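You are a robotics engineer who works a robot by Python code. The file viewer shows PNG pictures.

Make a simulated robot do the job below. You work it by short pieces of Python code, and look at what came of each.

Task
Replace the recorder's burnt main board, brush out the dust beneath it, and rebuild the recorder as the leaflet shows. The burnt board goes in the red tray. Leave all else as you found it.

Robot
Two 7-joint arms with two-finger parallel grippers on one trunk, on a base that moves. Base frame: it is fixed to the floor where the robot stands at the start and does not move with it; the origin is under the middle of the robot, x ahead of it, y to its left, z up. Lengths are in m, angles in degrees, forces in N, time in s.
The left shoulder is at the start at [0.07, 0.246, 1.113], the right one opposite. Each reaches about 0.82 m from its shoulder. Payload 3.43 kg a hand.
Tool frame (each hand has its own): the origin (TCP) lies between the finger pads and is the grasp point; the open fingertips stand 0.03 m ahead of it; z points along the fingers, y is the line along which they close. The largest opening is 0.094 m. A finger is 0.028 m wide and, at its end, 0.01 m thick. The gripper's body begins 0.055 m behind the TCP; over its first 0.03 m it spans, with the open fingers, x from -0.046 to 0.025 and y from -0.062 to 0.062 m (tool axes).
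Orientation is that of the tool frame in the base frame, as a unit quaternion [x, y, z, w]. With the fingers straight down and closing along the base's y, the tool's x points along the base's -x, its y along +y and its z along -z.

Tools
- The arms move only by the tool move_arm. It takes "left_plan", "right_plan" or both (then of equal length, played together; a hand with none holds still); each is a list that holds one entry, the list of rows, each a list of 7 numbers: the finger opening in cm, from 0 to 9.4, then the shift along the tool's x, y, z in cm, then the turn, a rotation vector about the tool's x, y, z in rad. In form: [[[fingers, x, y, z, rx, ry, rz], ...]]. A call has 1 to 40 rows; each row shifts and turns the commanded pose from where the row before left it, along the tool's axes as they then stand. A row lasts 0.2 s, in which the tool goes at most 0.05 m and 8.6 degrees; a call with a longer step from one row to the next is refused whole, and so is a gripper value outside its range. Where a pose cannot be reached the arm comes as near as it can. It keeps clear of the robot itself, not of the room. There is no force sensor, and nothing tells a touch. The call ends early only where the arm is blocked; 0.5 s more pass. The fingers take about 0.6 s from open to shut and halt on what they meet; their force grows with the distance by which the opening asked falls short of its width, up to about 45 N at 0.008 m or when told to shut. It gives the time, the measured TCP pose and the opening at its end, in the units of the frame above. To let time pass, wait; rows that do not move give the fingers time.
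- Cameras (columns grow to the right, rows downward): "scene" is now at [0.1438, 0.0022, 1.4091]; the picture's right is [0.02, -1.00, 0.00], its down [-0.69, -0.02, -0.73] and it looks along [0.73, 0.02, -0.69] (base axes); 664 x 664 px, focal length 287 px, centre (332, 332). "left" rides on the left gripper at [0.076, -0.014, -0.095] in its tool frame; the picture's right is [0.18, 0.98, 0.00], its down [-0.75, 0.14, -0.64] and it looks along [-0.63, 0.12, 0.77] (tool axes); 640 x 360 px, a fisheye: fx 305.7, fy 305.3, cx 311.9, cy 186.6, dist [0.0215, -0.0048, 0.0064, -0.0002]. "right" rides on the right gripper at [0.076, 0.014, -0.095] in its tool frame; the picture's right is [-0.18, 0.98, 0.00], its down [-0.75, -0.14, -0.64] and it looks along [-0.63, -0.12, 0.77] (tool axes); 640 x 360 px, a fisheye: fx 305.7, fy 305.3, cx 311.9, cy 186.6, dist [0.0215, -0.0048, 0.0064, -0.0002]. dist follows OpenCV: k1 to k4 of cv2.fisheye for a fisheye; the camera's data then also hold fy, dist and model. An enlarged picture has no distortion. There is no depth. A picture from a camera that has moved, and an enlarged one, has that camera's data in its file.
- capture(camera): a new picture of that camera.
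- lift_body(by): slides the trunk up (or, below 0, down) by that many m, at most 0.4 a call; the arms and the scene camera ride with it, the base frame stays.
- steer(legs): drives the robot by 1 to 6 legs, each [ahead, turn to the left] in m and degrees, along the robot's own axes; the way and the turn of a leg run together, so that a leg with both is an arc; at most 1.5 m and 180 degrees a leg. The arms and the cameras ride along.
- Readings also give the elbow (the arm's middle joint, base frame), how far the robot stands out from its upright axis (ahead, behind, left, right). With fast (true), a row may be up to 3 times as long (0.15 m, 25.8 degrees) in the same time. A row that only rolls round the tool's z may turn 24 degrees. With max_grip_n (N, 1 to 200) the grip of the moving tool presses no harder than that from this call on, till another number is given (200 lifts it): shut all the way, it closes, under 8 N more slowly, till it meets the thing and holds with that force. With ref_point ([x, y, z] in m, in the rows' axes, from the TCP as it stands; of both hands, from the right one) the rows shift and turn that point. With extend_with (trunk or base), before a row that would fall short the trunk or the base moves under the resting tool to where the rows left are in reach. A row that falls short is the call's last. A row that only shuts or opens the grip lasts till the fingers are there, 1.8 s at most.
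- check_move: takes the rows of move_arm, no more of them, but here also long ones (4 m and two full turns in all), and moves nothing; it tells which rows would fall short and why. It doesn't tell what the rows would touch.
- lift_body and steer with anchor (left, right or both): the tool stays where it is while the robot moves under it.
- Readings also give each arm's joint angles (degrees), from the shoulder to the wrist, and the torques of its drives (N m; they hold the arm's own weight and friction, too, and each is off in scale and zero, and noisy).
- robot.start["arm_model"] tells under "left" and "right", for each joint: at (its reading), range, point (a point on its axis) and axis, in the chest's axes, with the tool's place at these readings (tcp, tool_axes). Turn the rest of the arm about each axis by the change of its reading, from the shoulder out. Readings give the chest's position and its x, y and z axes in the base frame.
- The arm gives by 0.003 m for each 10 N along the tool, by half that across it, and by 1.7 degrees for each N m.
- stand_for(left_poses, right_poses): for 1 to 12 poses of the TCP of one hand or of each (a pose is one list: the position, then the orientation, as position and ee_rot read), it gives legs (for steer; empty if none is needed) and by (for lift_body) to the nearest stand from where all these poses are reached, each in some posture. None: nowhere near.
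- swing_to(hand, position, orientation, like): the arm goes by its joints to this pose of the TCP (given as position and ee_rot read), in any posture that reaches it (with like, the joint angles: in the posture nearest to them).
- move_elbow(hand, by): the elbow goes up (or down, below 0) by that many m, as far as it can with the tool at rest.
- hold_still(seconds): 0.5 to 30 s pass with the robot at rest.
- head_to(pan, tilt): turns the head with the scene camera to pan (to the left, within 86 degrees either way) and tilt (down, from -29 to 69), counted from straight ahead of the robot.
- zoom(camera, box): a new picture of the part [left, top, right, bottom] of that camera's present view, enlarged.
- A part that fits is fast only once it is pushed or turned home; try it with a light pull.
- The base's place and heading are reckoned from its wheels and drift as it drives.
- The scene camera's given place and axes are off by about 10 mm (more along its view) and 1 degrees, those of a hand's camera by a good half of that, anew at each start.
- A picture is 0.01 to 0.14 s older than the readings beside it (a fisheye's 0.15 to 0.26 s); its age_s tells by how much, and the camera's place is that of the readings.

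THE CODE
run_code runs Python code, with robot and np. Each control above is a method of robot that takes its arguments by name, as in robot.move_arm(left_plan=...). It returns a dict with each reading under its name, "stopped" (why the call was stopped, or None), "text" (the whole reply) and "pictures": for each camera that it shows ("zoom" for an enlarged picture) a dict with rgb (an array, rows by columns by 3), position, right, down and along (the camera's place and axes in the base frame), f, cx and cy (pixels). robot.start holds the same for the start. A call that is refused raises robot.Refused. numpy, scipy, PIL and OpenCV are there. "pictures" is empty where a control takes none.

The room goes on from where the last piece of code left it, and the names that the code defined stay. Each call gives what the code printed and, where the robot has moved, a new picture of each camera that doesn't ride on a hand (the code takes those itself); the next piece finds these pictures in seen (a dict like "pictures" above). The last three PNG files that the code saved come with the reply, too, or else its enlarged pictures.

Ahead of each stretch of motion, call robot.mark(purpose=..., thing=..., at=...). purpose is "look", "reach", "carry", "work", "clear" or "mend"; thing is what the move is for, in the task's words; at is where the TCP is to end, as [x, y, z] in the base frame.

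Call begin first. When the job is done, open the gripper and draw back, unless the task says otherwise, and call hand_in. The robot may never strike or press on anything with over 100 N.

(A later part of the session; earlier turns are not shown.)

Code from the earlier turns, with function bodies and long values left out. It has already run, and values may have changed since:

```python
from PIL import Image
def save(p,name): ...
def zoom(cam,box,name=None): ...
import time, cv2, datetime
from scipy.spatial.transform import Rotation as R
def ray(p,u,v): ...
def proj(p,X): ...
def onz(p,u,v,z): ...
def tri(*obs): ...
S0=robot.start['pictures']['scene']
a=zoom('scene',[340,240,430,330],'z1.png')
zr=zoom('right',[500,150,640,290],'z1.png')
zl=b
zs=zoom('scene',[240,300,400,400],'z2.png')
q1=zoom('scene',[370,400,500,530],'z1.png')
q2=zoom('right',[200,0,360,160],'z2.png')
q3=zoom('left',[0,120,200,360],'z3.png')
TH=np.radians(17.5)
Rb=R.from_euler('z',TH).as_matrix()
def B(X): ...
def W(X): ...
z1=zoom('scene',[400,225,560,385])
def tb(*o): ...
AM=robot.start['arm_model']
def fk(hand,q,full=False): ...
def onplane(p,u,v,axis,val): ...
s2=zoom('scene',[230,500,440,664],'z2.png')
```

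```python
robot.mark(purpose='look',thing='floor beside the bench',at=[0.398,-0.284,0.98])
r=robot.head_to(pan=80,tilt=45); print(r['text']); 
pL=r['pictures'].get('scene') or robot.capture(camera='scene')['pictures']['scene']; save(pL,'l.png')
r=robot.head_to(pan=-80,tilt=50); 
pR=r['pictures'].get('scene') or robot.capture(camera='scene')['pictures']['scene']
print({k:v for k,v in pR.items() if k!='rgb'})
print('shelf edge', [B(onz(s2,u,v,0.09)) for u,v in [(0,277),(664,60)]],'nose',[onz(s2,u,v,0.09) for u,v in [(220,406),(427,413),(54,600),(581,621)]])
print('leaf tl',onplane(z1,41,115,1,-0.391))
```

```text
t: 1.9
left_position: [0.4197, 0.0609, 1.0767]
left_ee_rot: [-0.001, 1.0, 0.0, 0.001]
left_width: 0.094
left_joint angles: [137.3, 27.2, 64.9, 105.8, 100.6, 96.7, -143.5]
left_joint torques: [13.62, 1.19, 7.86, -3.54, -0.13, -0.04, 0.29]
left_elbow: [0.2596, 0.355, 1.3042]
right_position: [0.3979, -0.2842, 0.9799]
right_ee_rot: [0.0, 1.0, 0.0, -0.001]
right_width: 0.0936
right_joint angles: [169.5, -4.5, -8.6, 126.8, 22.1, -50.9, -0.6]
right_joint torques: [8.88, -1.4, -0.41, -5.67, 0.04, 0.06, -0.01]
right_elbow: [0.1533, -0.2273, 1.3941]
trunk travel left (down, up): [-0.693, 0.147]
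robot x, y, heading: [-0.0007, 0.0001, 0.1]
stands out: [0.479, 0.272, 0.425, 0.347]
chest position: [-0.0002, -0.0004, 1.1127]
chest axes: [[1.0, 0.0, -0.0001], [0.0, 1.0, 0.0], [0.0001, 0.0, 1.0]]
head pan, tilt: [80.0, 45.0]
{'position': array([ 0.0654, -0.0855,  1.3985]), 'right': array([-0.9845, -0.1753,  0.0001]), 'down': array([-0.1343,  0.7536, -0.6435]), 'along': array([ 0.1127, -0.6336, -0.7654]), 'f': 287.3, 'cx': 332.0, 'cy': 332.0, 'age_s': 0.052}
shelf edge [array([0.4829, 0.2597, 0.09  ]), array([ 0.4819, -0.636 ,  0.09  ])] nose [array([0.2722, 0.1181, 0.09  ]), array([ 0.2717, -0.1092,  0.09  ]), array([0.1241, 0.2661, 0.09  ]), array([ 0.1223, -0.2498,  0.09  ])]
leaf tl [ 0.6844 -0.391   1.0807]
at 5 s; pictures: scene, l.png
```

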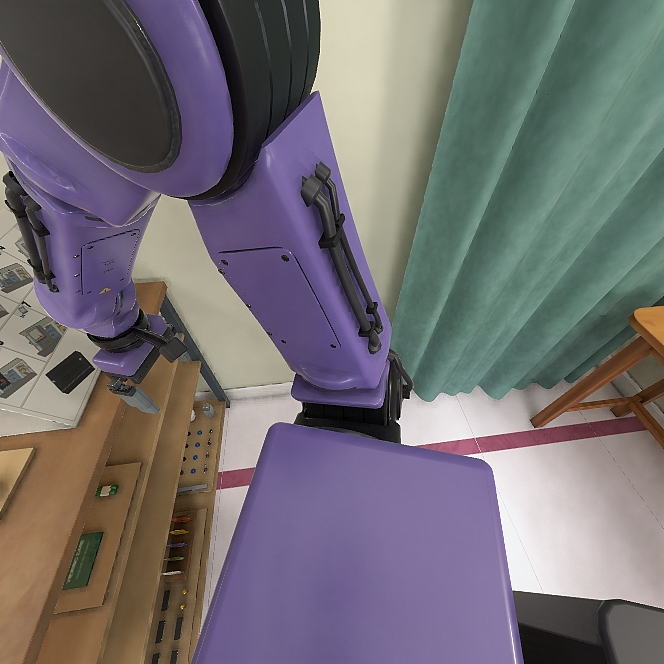

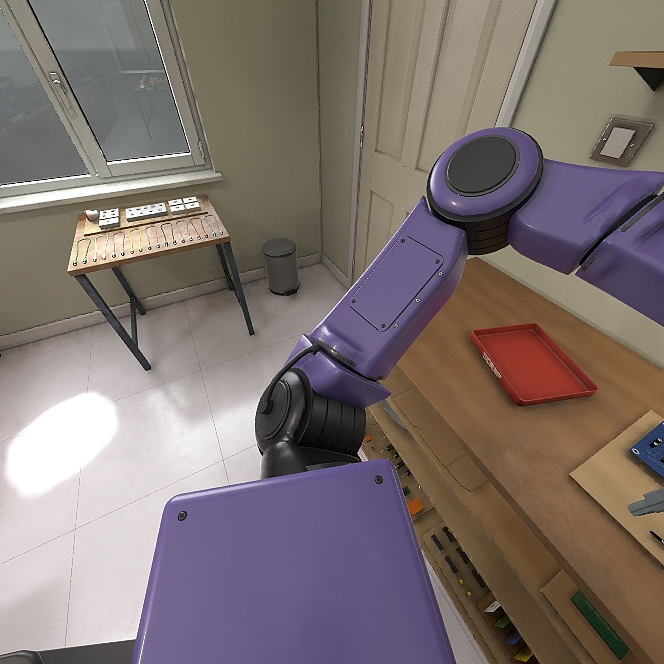

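```python
print('curtain',[B(onz(pR,u,v,0.02)) for u,v in [(428,402),(495,400),(570,382)]],'stool',[B(onz(pR,u,v,0)) for u,v in [(535,427),(618,415)]],'wall',B(onz(pR,260,397,0)),'leg',B(onz(pR,228,408,0)))
print('tray',[B(onz(pL,u,v,0.835)) for u,v in [(472,331),(537,322),(598,390),(521,404)]])
print('table end',B(onz(pL,477,257,0.815)),'mat',B(onz(pL,570,475,0.821)), B(onz(pL,651,410,0.821)))
# simple search: clearance of right forearm over leaflet top vs. reach of left arm
L1,L2=0.291,0.336
def elbow_up(S,Wr):
    d=Wr-S;D=np.linalg.norm(d)
    if D>0.626: return None,D
    a_=(L1**2-L2**2+D*D)/(2*D);h=np.sqrt(max(L1**2-a_*a_,0));e=d/D;n=np.array([0,0,1.])-e*e[2];n/=np.linalg.norm(n)
    return S+e*a_+n*h,D
def leafclear(P,Q):
    ts=np.linspace(0,1,40)[:,None];X=P+(Q-P)*ts
    A=np.array([0.534,0.815]);Bq=np.array([0.684,1.085]);Y=X[:,[0,2]]
    s=np.clip((Y-A)@(Bq-A)/((Bq-A)@(Bq-A)),0,1);d=np.linalg.norm(Y-(A+s[:,None]*(Bq-A)),axis=1)
    dv=np.maximum(0,np.maximum(X[:,1]+0.391,-0.815-X[:,1]));return np.hypot(d,dv).min()
def tooldir(pitch,yaw): 
    p,y=np.radians([pitch,yaw]);return np.array([np.cos(p)*np.cos(y),np.cos(p)*np.sin(y),-np.sin(p)])
for h in [10,15,20,25]:
  for vr in [-0.45,-0.52]:
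    for zs_ in [1.15,1.2]:
        c,s=np.cos(np.radians(h)),np.sin(np.radians(h))
        SL=np.array([0.172+.07*c-.246*s,vr+.07*s+.246*c,zs_]);SR=np.array([0.172+.07*c+.246*s,vr+.07*s-.246*c,zs_])
        best=None
        for pitch in range(40,85,3):
            Wr=np.array([0.945,-0.66,0.84])-0.22*tooldir(pitch,15);E,D=elbow_up(SR,Wr)
            if E is not None:
                cl=min(leafclear(E,Wr),leafclear(SR,E)-0.01)
                if best is None or cl>best[0]: best=(round(cl,3),pitch,round(D,3))
        print(h,vr,zs_,'right',best,'left dist',round(np.linalg.norm(np.array([0.89,-0.39,0.845])-SL),3))
```

```text
curtain [array([-0.5469, -0.7143,  0.02  ]), array([-0.8982, -0.6801,  0.02  ]), array([-1.3577, -0.7286,  0.02  ])] stool [array([-1.0373, -0.5246,  0.    ]), array([-1.4949, -0.5284,  0.    ])] wall [ 0.3249 -0.8668  0.    ] leg [ 0.488  -0.8246  0.    ]
tray [array([0.7059, 0.3931, 0.835 ]), array([0.9022, 0.3327, 0.835 ]), array([0.8169, 0.1146, 0.835 ]), array([0.6249, 0.173 , 0.835 ])]
table end [1.0618 0.6957 0.815 ] mat [0.5866 0.0284 0.821 ] [0.8856 0.0292 0.821 ]
10 -0.45 1.15 right (np.float64(0.05), 67, np.float64(0.588)) left dist 0.781
10 -0.45 1.2 right (np.float64(0.056), 67, np.float64(0.599)) left dist 0.801
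10 -0.52 1.15 right (np.float64(0.048), 67, np.float64(0.592)) left dist 0.766
10 -0.52 1.2 right (np.float64(0.052), 67, np.float64(0.603)) left dist 0.787
15 -0.45 1.15 right (np.float64(0.065), 70, np.float64(0.578)) left dist 0.801
15 -0.45 1.2 right (np.float64(0.072), 70, np.float64(0.589)) left dist 0.821
15 -0.52 1.15 right (np.float64(0.063), 70, np.float64(0.581)) left dist 0.787
15 -0.52 1.2 right (np.float64(0.07), 70, np.float64(0.592)) left dist 0.807
20 -0.45 1.15 right (np.float64(0.079), 73, np.float64(0.57)) left dist 0.821
20 -0.45 1.2 right (np.float64(0.087), 73, np.float64(0.581)) left dist 0.84
20 -0.52 1.15 right (np.float64(0.078), 73, np.float64(0.572)) left dist 0.807
20 -0.52 1.2 right (np.float64(0.086), 73, np.float64(0.583)) left dist 0.827
25 -0.45 1.15 right (np.float64(0.091), 76, np.float64(0.563)) left dist 0.84
25 -0.45 1.2 right (np.float64(0.1), 76, np.float64(0.574)) left dist 0.859
25 -0.52 1.15 right (np.float64(0.091), 76, np.float64(0.564)) left dist 0.827
25 -0.52 1.2 right (np.float64(0.1), 76, np.float64(0.575)) left dist 0.846
at 5 s; pictures: none, as the robot has not moved
```

```python
ST={}
def upd(r):
    global ST
    for k,v in r.items():
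        if k not in('text','pictures'): ST[k]=v
    return r
def show(r=None):
    if r is not None: upd(r)
    s=ST; x,y,h=s['robot x, y, heading']
    print('t',s['t'],'stopped',s.get('stopped'),'| base',B([x,y,0])[:2],round(h-17.5,2),'chest z',s['chest position'][2])
    for hd in('left','right'):
        print(' ',hd,B(s[hd+'_position']),'w',s[hd+'_width'],'q',s[hd+'_joint angles'],'elbow',B(s[hd+'_elbow']))
def mark(purpose,thing,atB): robot.mark(purpose=purpose,thing=thing,at=[float(x) for x in W(atB)])
mark('reach','left thumb screw of the recorder',[0.92,-0.41,0.90])
r=robot.steer(legs=[[0,125.7],[-0.50,0]]); show(r); print(r['text'])
```

```text
t 13.1 stopped None | base [ 0.1502 -0.4693] 107.5 chest z 1.1132
  left [-0.0365 -0.0842  1.0771] w 0.094 q [137.3, 27.3, 64.9, 105.8, 100.5, 96.7, -143.6] elbow [-0.2716 -0.324   1.3042]
  right [ 0.2999 -0.0008  0.9805] w 0.0936 q [169.4, -4.5, -8.6, 126.8, 22.1, -51.0, -0.6] elbow [ 0.3213 -0.2519  1.3929]
t: 13.1
left_position: [-0.0095, -0.0913, 1.0771]
left_ee_rot: [0.888, -0.46, 0.0, 0.0]
left_width: 0.094
left_joint angles: [137.3, 27.3, 64.9, 105.8, 100.5, 96.7, -143.6]
left_joint torques: [13.14, 0.74, 8.09, -3.59, -0.08, 0.02, 0.21]
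left_elbow: [-0.1616, -0.3907, 1.3042]
right_position: [0.2863, 0.0894, 0.9805]
right_ee_rot: [0.887, -0.462, 0.001, 0.001]
right_width: 0.0936
right_joint angles: [169.4, -4.5, -8.6, 126.8, 22.1, -51.0, -0.6]
right_joint torques: [8.48, -1.55, -0.59, -5.94, 0.07, -0.05, 0.03]
right_elbow: [0.3822, -0.1436, 1.3929]
trunk travel left (down, up): [-0.693, 0.147]
robot x, y, heading: [0.2844, -0.4024, 125.0]
stands out: [0.48, 0.272, 0.425, 0.347]
chest position: [0.2822, -0.3989, 1.1132]
chest axes: [[-0.5746, 0.8184, -0.0011], [-0.8184, -0.5746, 0.0], [-0.0006, 0.0009, 1.0]]
head pan, tilt: [-79.9, 49.9]
at 13 s; pictures: scene
```

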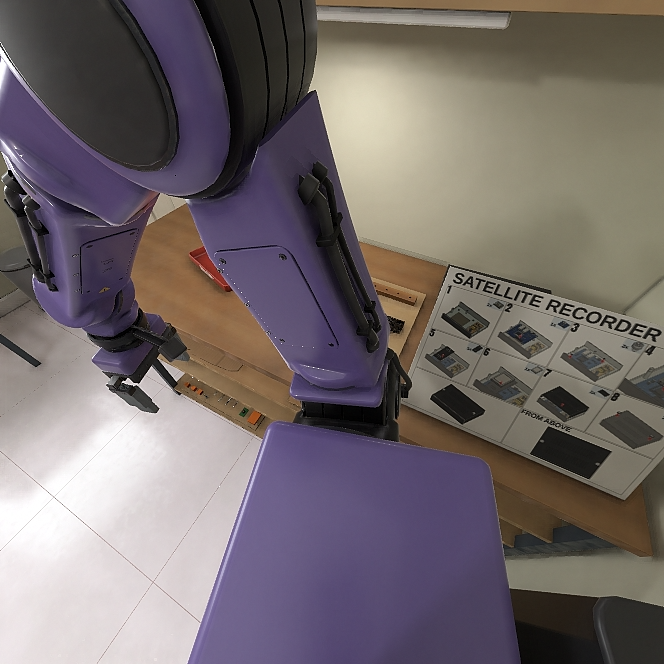

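```python
S1=seen['scene']
l1=zoom('scene',[400,250,664,514],'z1.png')
l2=zoom('scene',[425,280,565,420],'z2.png')
l3=zoom('scene',[524,310,664,450],'z3.png')
print('leaf bl,br',B(onz(S1,401,403,0.815)),B(onz(S1,625,499,0.815)),'table corner',B(onz(S1,653,551,0.815)),'edge',B(onz(S1,497,486,0.815)),B(onz(S1,165,324,0.815)))
print('tl',tb((S1,449,265),(z1,41,115)), 'bl',tb((S1,401,403),(z1,75,605)))
```

```text
leaf bl,br [ 0.535  -0.3791  0.815 ] [ 0.5434 -0.7936  0.815 ] table corner [ 0.4765 -0.8252  0.815 ] edge [ 0.4594 -0.5885  0.815 ] [0.4592 0.2641 0.815 ]
tl (array([ 0.6487, -0.3677,  1.1033]), [0.001, 0.001]) bl (array([ 0.5213, -0.379 ,  0.8395]), [0.0, 0.0])
at 13 s; pictures: z1.png, z2.png, z3.png
```

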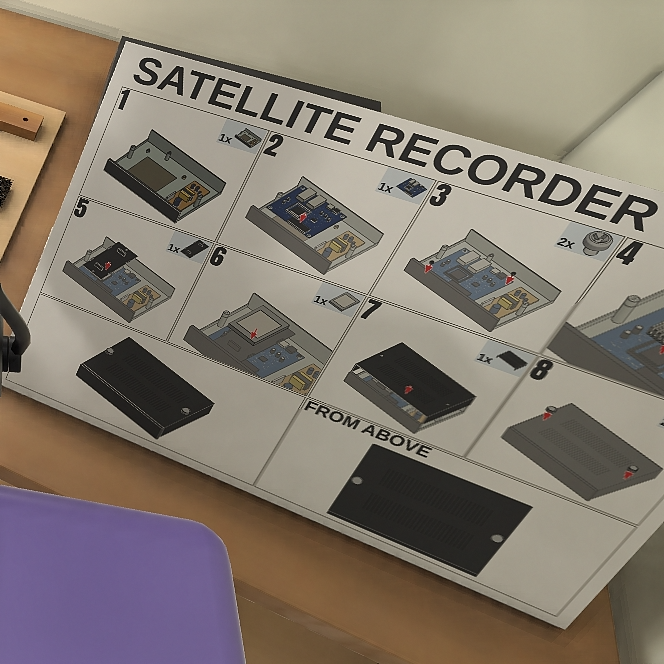

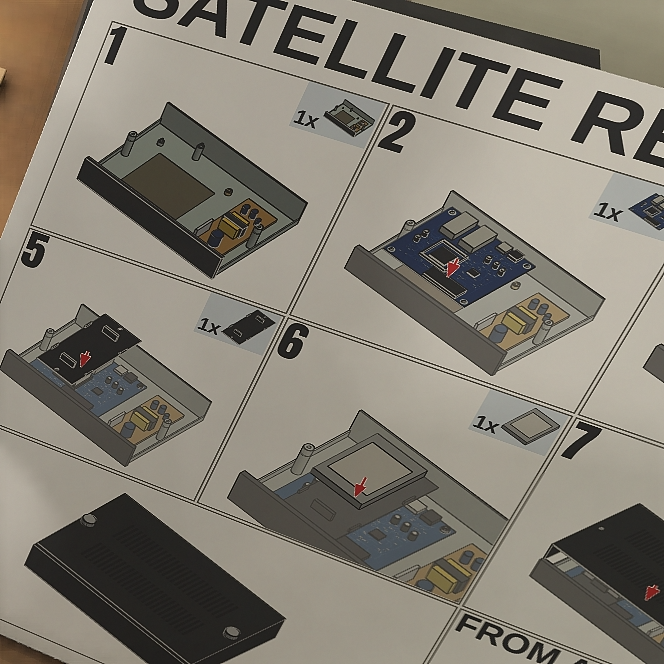

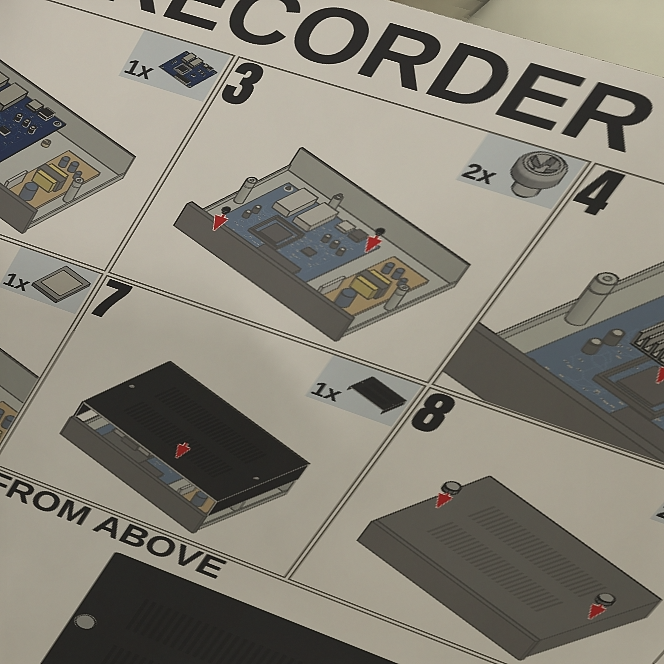

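```python
def cap(cam,name=None):
    p=robot.capture(camera=cam)['pictures'][cam]
    if name: save(p,name)
    return p
c1=cap('right');c2=cap('left')
Image.fromarray(np.vstack([c1['rgb'],c2['rgb']])).resize((1280,1440),Image.LANCZOS).save('c.png')
l4=zoom('scene',[484,440,664,620],'z1.png')
l5=zoom('scene',[140,330,300,490],'z2.png')
```

```text
at 13 s; pictures: c.png, z1.png, z2.png
```

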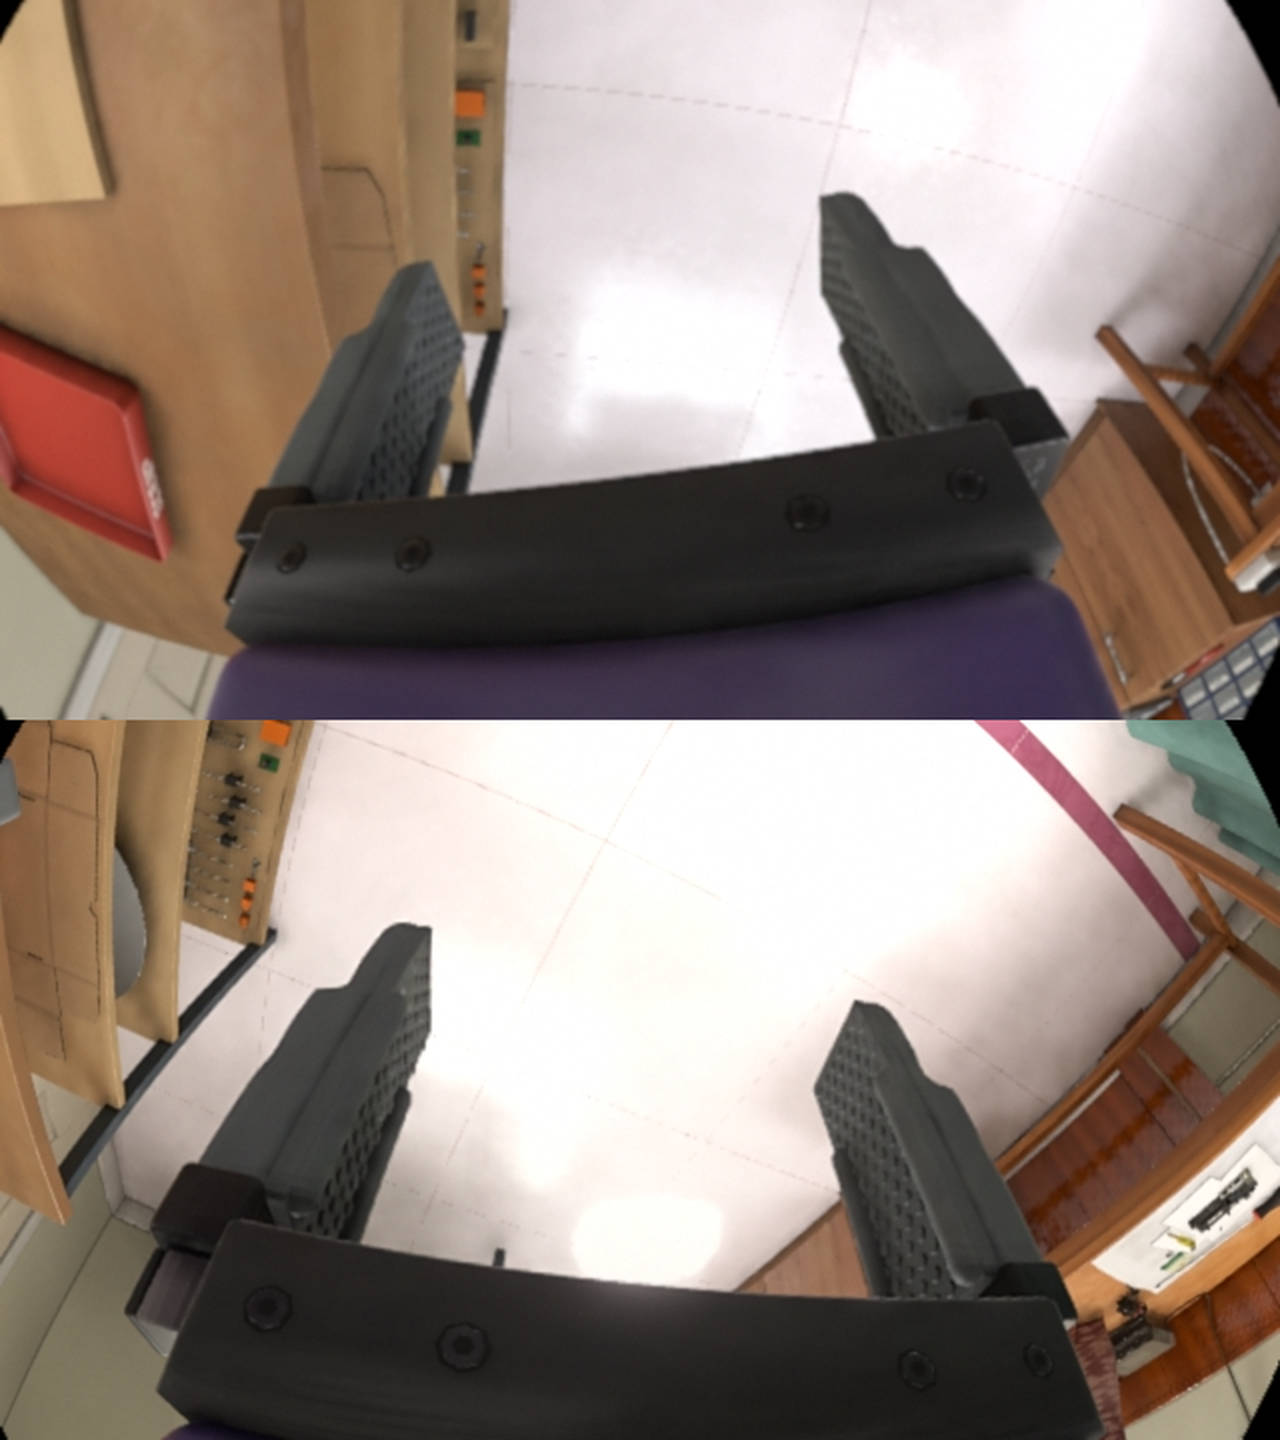

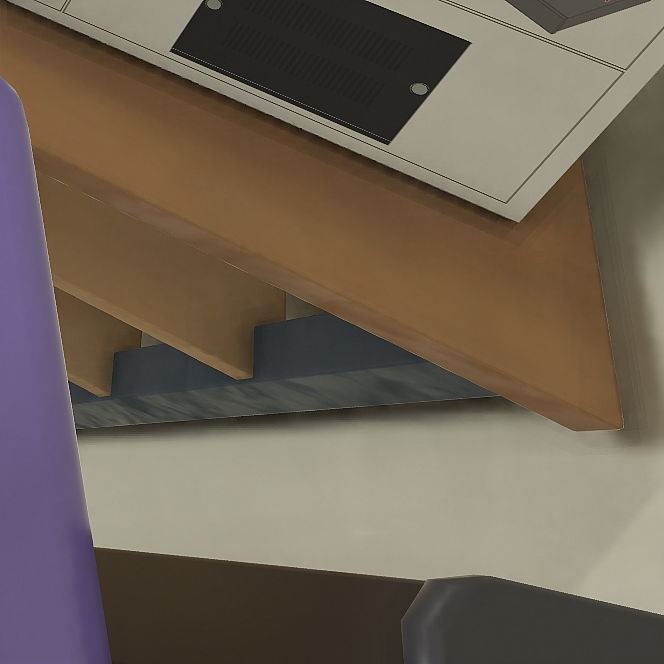

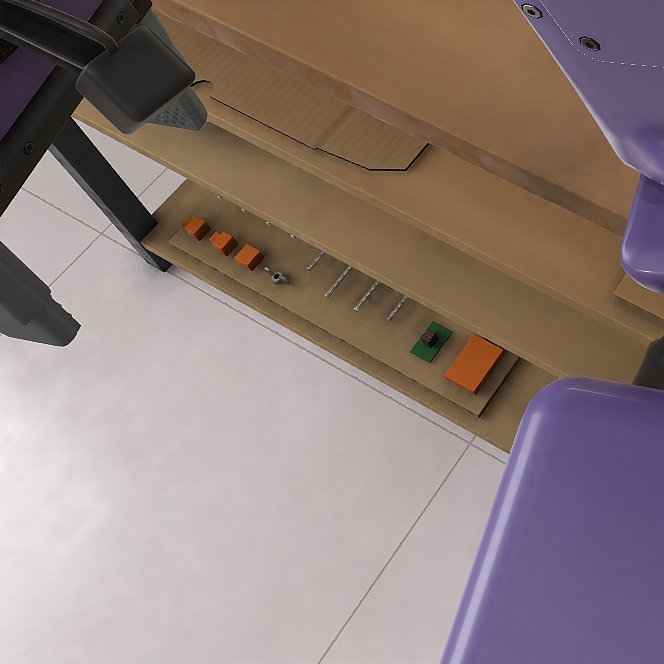

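```python
print('bottom shelf edge',[B(onz(c1,u/2,v/2,0.08)) for u,v in [(508,5),(505,200),(503,320)]])
print('left cam',[B(onz(c2,u/2,(v-720)/2,0.08)) for u,v in [(313,725),(267,935)]])
print('table edge',[B(onz(c1,u/2,v/2,0.815)) for u,v in [(279,5),(300,200),(327,340)]])
print('mat corner',B(onz(c1,104/2,197/2,0.821)),'was 0.594,0.030')
print('scene: shelf edge',[B(onz(l5,u,v,0.08)) for u,v in [(142,245),(510,455)]])
print('tray corner',B(onz(c1,135/2,385/2,0.835)),B(onz(c1,163/2,558/2,0.835)))
```

```text
bottom shelf edge [array([0.4759, 0.0363, 0.08  ]), array([0.4659, 0.3789, 0.08  ]), array([0.4661, 0.6416, 0.08  ])]
left cam [array([0.4654, 0.1603, 0.08  ]), array([0.4533, 0.6261, 0.08  ])]
table edge [array([ 0.4563, -0.0487,  0.815 ]), array([0.4557, 0.048 , 0.815 ]), array([0.4548, 0.1357, 0.815 ])]
mat corner [0.5852 0.0432 0.821 ] was 0.594,0.030
scene: shelf edge [array([0.4768, 0.6753, 0.08  ]), array([0.4783, 0.1171, 0.08  ])]
tray corner [0.6041 0.1725 0.835 ] [0.6971 0.4078 0.835 ]
at 13 s; pictures: none, as the robot has not moved
```

```python
from scipy.optimize import least_squares
from scipy.spatial.transform import Slerp
def Rdown(yaw,pitch=90,roll=0):
    # bench-frame tool rotation. yaw: heading of the hand (camera sits on the side opposite to it); pitch 90 = straight down
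    R0=np.array([[-1,0,0],[0,1,0],[0,0,-1.]])
    return R.from_euler('z',yaw,degrees=True).as_matrix()@R.from_euler('y',pitch-90,degrees=True).as_matrix()@R0@R.from_euler('z',roll,degrees=True).as_matrix()
def chestB(stand=None):
    if stand is None: return B(ST['chest position']),Rb.T@np.array(ST['chest axes']).T
    return np.array([stand[0],stand[1],stand[3]]),R.from_euler('z',stand[2],degrees=True).as_matrix()
def ik(hand,P,Rm,stand=None,seed=None,wz=0.02):
    c,Rc=chestB(stand);Pc=Rc.T@(np.array(P)-c);Rt=Rc.T@Rm
    rg=np.array(AM[hand]['range']);q0=np.clip(np.array(seed if seed is not None else ST[hand+'_joint angles'],float),rg[:,0]+.1,rg[:,1]-.1)
    def f(q):
        p,Rq,pts=fk(hand,q,True)
        return np.r_[(p-Pc)*10,R.from_matrix(Rt.T@Rq).as_rotvec()*2,wz*(0.35-pts[3][2])]
    s=least_squares(f,q0,bounds=(rg[:,0],rg[:,1]),x_scale=30,xtol=1e-10,ftol=1e-12)
    p,Rq,pts=fk(hand,s.x,True)
    pts=[c+Rc@x for x in pts]
    return s.x,np.linalg.norm(f(s.x)[:6])/10,pts
for h in [55,62,70]:
  for zc in [1.113,1.18]:
    for P in [[0.92,-0.41,0.90],[0.92,-0.63,0.90],[0.87,-0.28,0.87]]:
        q,e,pts=ik('right',P,Rdown(20),(0.162,-0.507,h,zc),seed=[130,40,-20,70,20,-50,0])
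        print(h,zc,P,np.round(q),round(e,4),pts[3],round(min(leafclear(pts[3],pts[5]),leafclear(pts[1],pts[3])),3))
```

```text
55 1.113 [0.92, -0.41, 0.9] [131.  29. -22.  69.  18. -65.  17.] 0.0 [ 0.6438 -0.5068  1.2546] 0.125
55 1.113 [0.92, -0.63, 0.9] [149.  41. -48.  80.  16. -59.  -8.] 0.0 [ 0.6427 -0.609   1.2783] 0.137
55 1.113 [0.87, -0.28, 0.87] [120.  19. -11.  63.  18. -65.  31.] 0.0 [ 0.627  -0.442   1.2257] 0.086
55 1.18 [0.92, -0.41, 0.9] [122.  31. -18.  67.  16. -58.  15.] 0.0 [ 0.6607 -0.5009  1.283 ] 0.145
55 1.18 [0.92, -0.63, 0.9] [141.  47. -42.  77.  14. -52. -11.] 0.0 [ 0.6648 -0.6107  1.3074] 0.157
55 1.18 [0.87, -0.28, 0.87] [111.  20.  -7.  59.  16. -59.  30.] 0.0 [ 0.639  -0.434   1.2488] 0.102
62 1.113 [0.92, -0.41, 0.9] [138.  34. -32.  76.  17. -62.  13.] 0.0 [ 0.6477 -0.4909  1.2691] 0.134
62 1.113 [0.92, -0.63, 0.9] [158.  45. -61.  81.  16. -58. -12.] 0.0 [ 0.6471 -0.5928  1.282 ] 0.14
62 1.113 [0.87, -0.28, 0.87] [127.  25. -18.  72.  16. -60.  28.] 0.0 [ 0.6324 -0.4258  1.2471] 0.1
62 1.18 [0.92, -0.41, 0.9] [129.  38. -27.  73.  14. -54.  11.] 0.0 [ 0.6673 -0.4851  1.298 ] 0.154
62 1.18 [0.92, -0.63, 0.9] [152.  52. -56.  79.  13. -51. -14.] 0.0 [ 0.6697 -0.5959  1.3112] 0.16
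62 1.18 [0.87, -0.28, 0.87] [117.  28. -14.  68.  14. -54.  26.] 0.0 [ 0.6477 -0.4164  1.2715] 0.117
70 1.113 [0.92, -0.41, 0.9] [148.  39. -45.  80.  16. -59.   9.] 0.0 [ 0.6499 -0.4721  1.2796] 0.14
70 1.113 [0.92, -0.63, 0.9] [170.  48. -78.  81.  17. -59. -17.] 0.0 [ 0.6502 -0.5719  1.2813] 0.141
70 1.113 [0.87, -0.28, 0.87] [135.  32. -28.  80.  15. -55.  23.] 0.0 [ 0.6358 -0.407   1.2644] 0.112
70 1.18 [0.92, -0.41, 0.9] [139.  45. -39.  78.  14. -52.   7.] 0.0 [ 0.6717 -0.467   1.3087] 0.16
70 1.18 [0.92, -0.63, 0.9] [167.  57. -75.  79.  13. -51. -18.] 0.0 [ 0.6721 -0.5785  1.3105] 0.161
70 1.18 [0.87, -0.28, 0.87] [125.  36. -23.  76.  13. -49.  21.] 0.0 [ 0.6544 -0.3969  1.2893] 0.13
at 13 s; pictures: none, as the robot has not moved
```

```python
from scipy.interpolate import PchipInterpolator, CubicSpline
CMD={}
def meas(hand): return B(ST[hand+'_position']),Rb.T@R.from_quat(ST[hand+'_ee_rot']).as_matrix()
def sync(hand=None):
    for h in ([hand] if hand else ['left','right']):
        P,Rm=meas(h); CMD[h]=[P,Rm,CMD[h][2] if h in CMD else 9.4]
def ang(A,Bm): return np.degrees(np.linalg.norm(R.from_matrix(A.T@Bm).as_rotvec()))
def path(hand,wps,v=0.04,w=7.5,n=None,start=None,ease=True,linear=False):
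    """wps: (P,R,open_cm); None keeps the last. Gives sampled poses along a smooth path."""
    cur=start or CMD[hand];Ps=[np.array(cur[0],float)];Rs=[cur[1]];Gs=[cur[2]]
    for wp in wps:
        wp=list(wp)+[None]*(3-len(wp))
        Ps.append(Ps[-1] if wp[0] is None else np.array(wp[0],float));Rs.append(Rs[-1] if wp[1] is None else wp[1]);Gs.append(Gs[-1] if wp[2] is None else wp[2])
    c=[max(np.linalg.norm(Ps[i+1]-Ps[i])/v,ang(Rs[i],Rs[i+1])/w,1e-3) for i in range(len(Ps)-1)]
    s=np.r_[0,np.cumsum(c)]
    fp=(lambda t:np.stack([np.interp(t,s,np.array(Ps)[:,k]) for k in range(3)],-1)) if (linear or len(s)==2) else PchipInterpolator(s,np.array(Ps))
    sl=Slerp(s,R.from_matrix(np.array(Rs)))
    N=n or max(1,int(np.ceil(s[-1]))+(1 if ease and s[-1]>2 else 0))
    while True:
        wt=np.ones(N)
        if ease and N>3: wt[0]=wt[-1]=0.5
        t=np.minimum(np.cumsum(wt)/wt.sum()*s[-1],s[-1])
        PP=fp(t);RR=sl(t).as_matrix();GG=np.interp(t,s,Gs)
        out=[(PP[i],RR[i],float(GG[i])) for i in range(N)]
        prev=[(Ps[0],Rs[0])]+[(o[0],o[1]) for o in out]
        if all(np.linalg.norm(prev[i+1][0]-prev[i][0])<0.0495 and ang(prev[i][1],prev[i+1][1])<8.5 for i in range(N)): return out
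        if n: raise ValueError('n too small')
        N+=1
def torows(hand,poses):
    P,Rm=CMD[hand][:2];rows=[]
    for p,r_,g in poses:
        rows.append([float(g)]+[float(x) for x in Rm.T@(p-P)*100]+[float(x) for x in R.from_matrix(Rm.T@r_).as_rotvec()]);P,Rm=p,r_
    return rows
LOG=[]
def play(left=None,right=None,quiet=False,**kw):
    pl_={h:p for h,p in(('left',left),('right',right)) if p}
    N=max(len(p) for p in pl_.values())
    for h in pl_: pl_[h]=list(pl_[h])+[pl_[h][-1]]*(N-len(pl_[h]))
    for i in range(0,N,40):
        args={h+'_plan':[torows(h,p[i:i+40])] for h,p in pl_.items()}
        r=robot.move_arm(**args,**kw);upd(r)
        for h,p in pl_.items(): CMD[h]=list(p[i:i+40][-1])
        extra=[l for l in r['text'].split('\n') if ':' not in l or l.split(':')[0] not in r]
        if r['stopped'] or extra: print('!!',r['stopped'],extra)
        if r['stopped']: break
    if not quiet:
        for h in pl_: rep(h)
    return r
def rep(h):
    P,Rm=meas(h);e=R.from_matrix(CMD[h][1].T@Rm).as_rotvec()
    print(h,'t',ST['t'],'P',P,'err mm',np.round((P-CMD[h][0])*1000,1),'deg',np.round(np.degrees(e),2),'w',ST[h+'_width'],'\n   q',ST[h+'_joint angles'],'tau',ST[h+'_joint torques'],'elbow',B(ST[h+'_elbow']))
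def check(left=None,right=None):
    args={h+'_plan':[torows(h,p[:40])] for h,p in(('left',left),('right',right)) if p}
    r=robot.check_move(**args);print(r['text']);return r
def go(hand,wps,**kw):
    pk={k:kw.pop(k) for k in('v','w','n','ease','linear') if k in kw}
    return play(**{hand:path(hand,wps,**pk)},**kw)
r=robot.steer(legs=[[-0.04,0],[0,-42.5]]);show(r);sync()
pp=path('right',[([0.68,-0.22,1.0],Rdown(35)),([0.80,-0.27,1.0],Rdown(5))]);print(len(pp));check(right=pp)
c1=cap('right','c.png')
```

```text
t 16.1 stopped None | base [ 0.1605 -0.506 ] 65.0 chest z 1.1145
  left [ 0.2817 -0.0975  1.0763] w 0.094 q [137.3, 27.3, 64.9, 105.9, 100.5, 96.7, -143.6] elbow [-0.0522 -0.1166  1.3033]
  right [ 0.5871 -0.2631  0.9805] w 0.0936 q [169.4, -4.5, -8.6, 126.8, 22.0, -50.8, -0.6] elbow [ 0.4296 -0.4578  1.3932]
10
every row is in reach
at 16 s; pictures: scene, c.png
```

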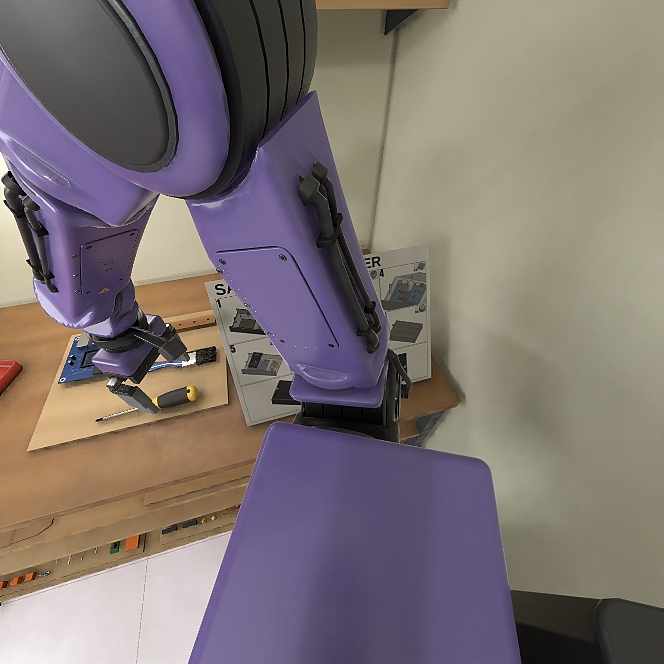

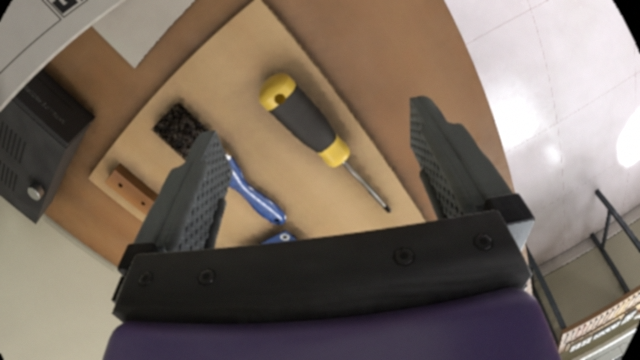

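```python
VIEWS={}
def zoomc(cam,u,v,h=30):
    Wd,Hd=(664,664) if cam=='scene' else (640,360)
    u=int(round(min(max(u,h),Wd-h)));v=int(round(min(max(v,h),Hd-h)))
    return zoom(cam,[u-h,v-h,u+h,v+h])
def snap(name,cam='right',tiles=True):
    """full picture plus a grid of enlarged tiles, kept with the hand's pose"""
    p=cap(cam);ts=[]
    if tiles:
        for v in (60,150,240):
            for u in range(60,640,87): ts.append(zoomc(cam,u,v,58))
    VIEWS[name]=dict(full=p,tiles=ts,cam=cam,pose=meas(cam) if cam!='scene' else None,base=list(ST['robot x, y, heading']))
    return p
t0=time.time();snap('a0');print(time.time()-t0)
r=play(right=pp)
p=snap('a1');Image.fromarray(p['rgb']).resize((1280,720),Image.LANCZOS).save('c.png')
```

```text
39.52981615066528
right t 18.7 P [ 0.7986 -0.2696  0.9998] err mm [-1.4  0.4 -0.2] deg [ 0.18  0.27 -0.23] w 0.0936 
   q [147.0, 6.0, -33.8, 91.3, 34.6, -69.2, 39.0] tau [13.33, -6.53, -2.31, -6.33, -0.04, 0.12, -0.06] elbow [ 0.5314 -0.4023  1.3401]
at 19 s; pictures: scene, c.png
```

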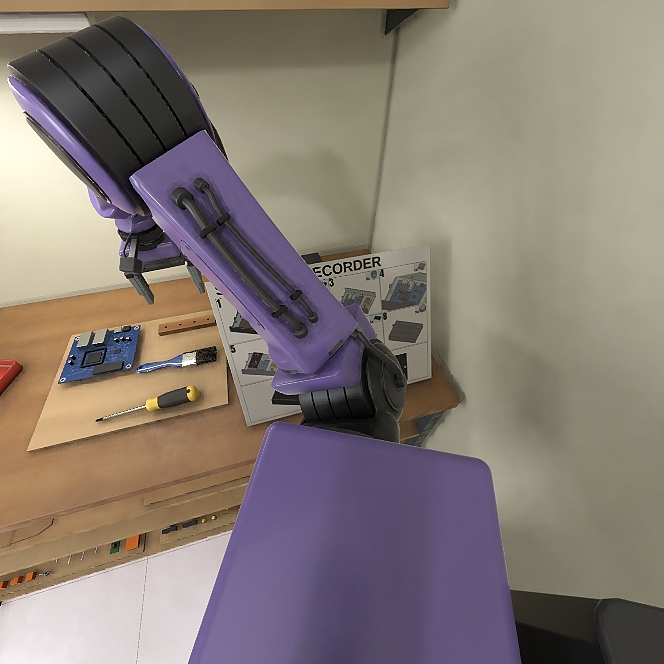

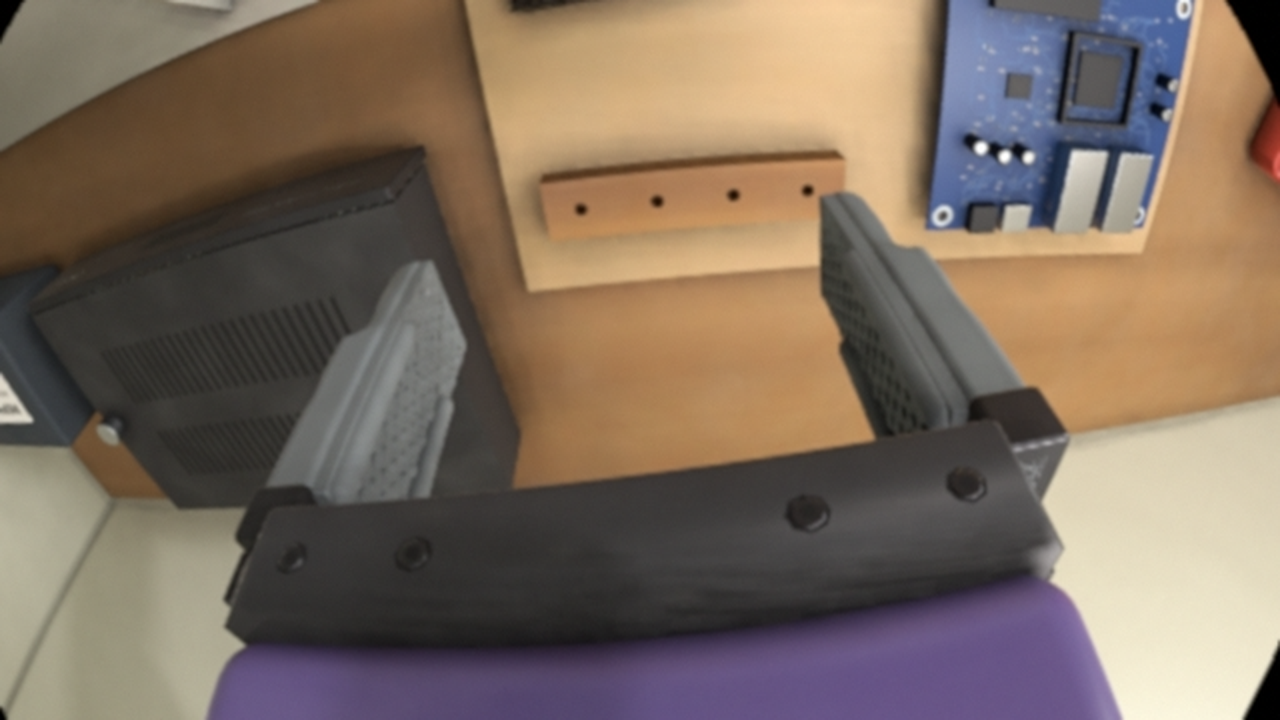

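```python
y1=zoom('right',[0,100,130,230],'z1.png')
y2=zoom('right',[150,40,290,180],'z2.png')
y3=zoom('right',[455,0,615,160],'z3.png')
```

```text
at 19 s; pictures: z1.png, z2.png, z3.png
```

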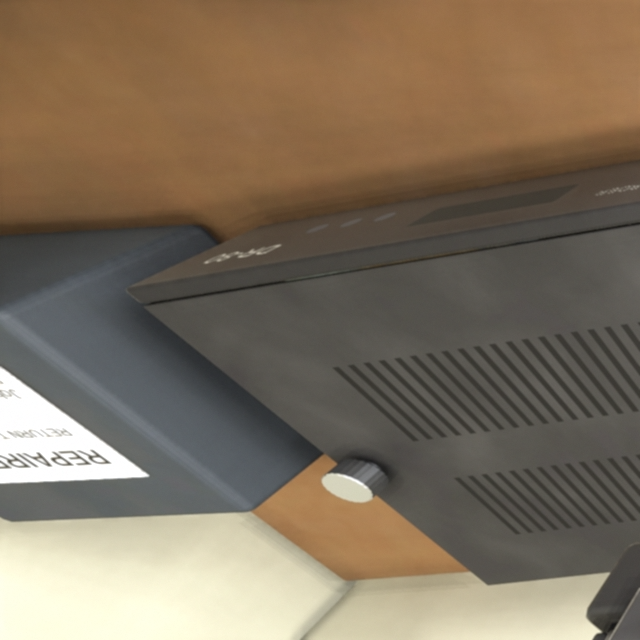

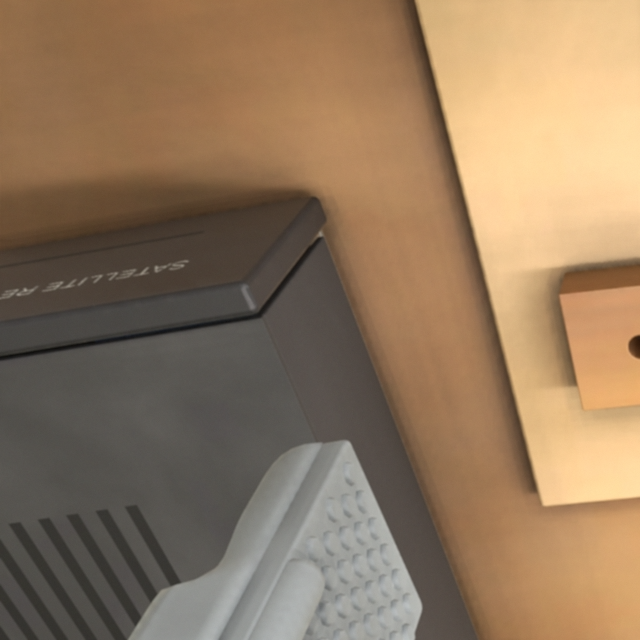

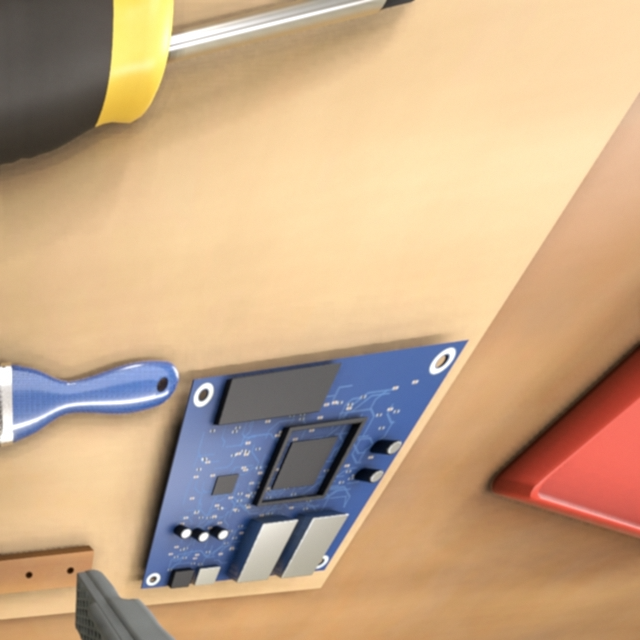

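```python
def oz(p,u,v,z): return B(onz(p,u,v,z))
for z in [0.81,0.815]:
    print(z,'box front-left foot',oz(y1,205,226,z),'foot line',oz(y1,320,457,z),oz(y1,252,512,z),'wall corner',oz(y1,350,580,z),oz(y1,470,572,z))
    print('rec fl foot',oz(y2,318,200,z+.003),'mat',oz(y2,543,505,z+.006))
for z in [0.86,0.865]:
    print(z,'cover fr',oz(y1,143,305,z),'br',oz(y1,489,584,z),'fl',oz(y2,262,317,z),'knob',oz(y1,347,487,z+.012))
P0=oz(y1,205,226,0.813)
for d in [0.0]:
    print('box top fl',onplane(y1,0,315,1,P0[1]),onplane(y1,250,510,1,P0[1]))
p0=VIEWS['a0']['full'];p1=VIEWS['a1']['full']
print(tb((p0,90,178),(y2,543,505)),tb((p0,121,184),(p1,290.5,104.5)))
```

```text
0.81 box front-left foot [ 0.8179 -0.6799  0.81  ] foot line [ 0.9594 -0.7492  0.81  ] [ 1.0011 -0.8337  0.81  ] wall corner [ 1.0748 -0.8289  0.81  ] [ 1.0738 -0.7373  0.81  ]
rec fl foot [ 0.8016 -0.3689  0.813 ] mat [ 0.8902 -0.3307  0.816 ]
0.815 box front-left foot [ 0.8162 -0.6726  0.815 ] foot line [ 0.9553 -0.7407  0.815 ] [ 0.9962 -0.8237  0.815 ] wall corner [ 1.0686 -0.8191  0.815 ] [ 1.0677 -0.729   0.815 ]
rec fl foot [ 0.8001 -0.367   0.818 ] mat [ 0.8872 -0.3295  0.821 ]
0.86 cover fr [ 0.8303 -0.6648  0.86  ] br [ 1.0243 -0.6512  0.86  ] fl [ 0.811  -0.3712  0.86  ] knob [ 0.928  -0.6476  0.872 ]
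0.865 cover fr [ 0.828  -0.6563  0.865 ] br [ 1.0179 -0.643   0.865 ] fl [ 0.8091 -0.3689  0.865 ] knob [ 0.9234 -0.639   0.877 ]
box top fl [ 0.8167 -0.6755  0.8871] [ 0.9224 -0.6755  0.8892]
(array([ 0.888 , -0.3293,  0.819 ]), [0.0006, 0.0006]) (array([ 0.8372, -0.2943,  0.8332]), [0.0004, 0.0004])
at 19 s; pictures: none, as the robot has not moved
```

```python
def big(p,name='c.png'): Image.fromarray(p['rgb']).resize((1280,720),Image.LANCZOS).save(name)
mark('reach','left thumb screw',[0.905,-0.385,0.897])
go('right',[([0.865,-0.335,0.975],Rdown(-55),7.0)])
pa=snap('a2')
go('right',[([0.90,-0.38,0.945],Rdown(-130),5.0)])
pb=snap('a3')
Image.fromarray(np.vstack([pa['rgb'],pb['rgb']])).resize((1280,1440),Image.LANCZOS).save('c.png')
```

```text
right t 21.4 P [ 0.8648 -0.3345  0.9751] err mm [-0.2  0.5  0.1] deg [ 0.03 -0.25  0.06] w 0.0703 
   q [137.4, 9.8, -47.2, 85.5, 47.4, -71.0, 82.4] tau [12.49, -7.93, -3.43, -6.33, -0.01, 0.07, -0.04] elbow [ 0.5626 -0.3865  1.3083]
right t 24.1 P [ 0.8978 -0.38    0.9452] err mm [-2.2  0.   0.2] deg [-0.22 -0.29  0.09] w 0.0503 
   q [127.9, 13.0, -55.8, 81.5, 60.6, -73.4, 146.0] tau [12.56, -7.77, -4.91, -5.19, 0.12, 0.14, -0.05] elbow [ 0.5874 -0.3736  1.2704]
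at 24 s; pictures: scene, c.png
```

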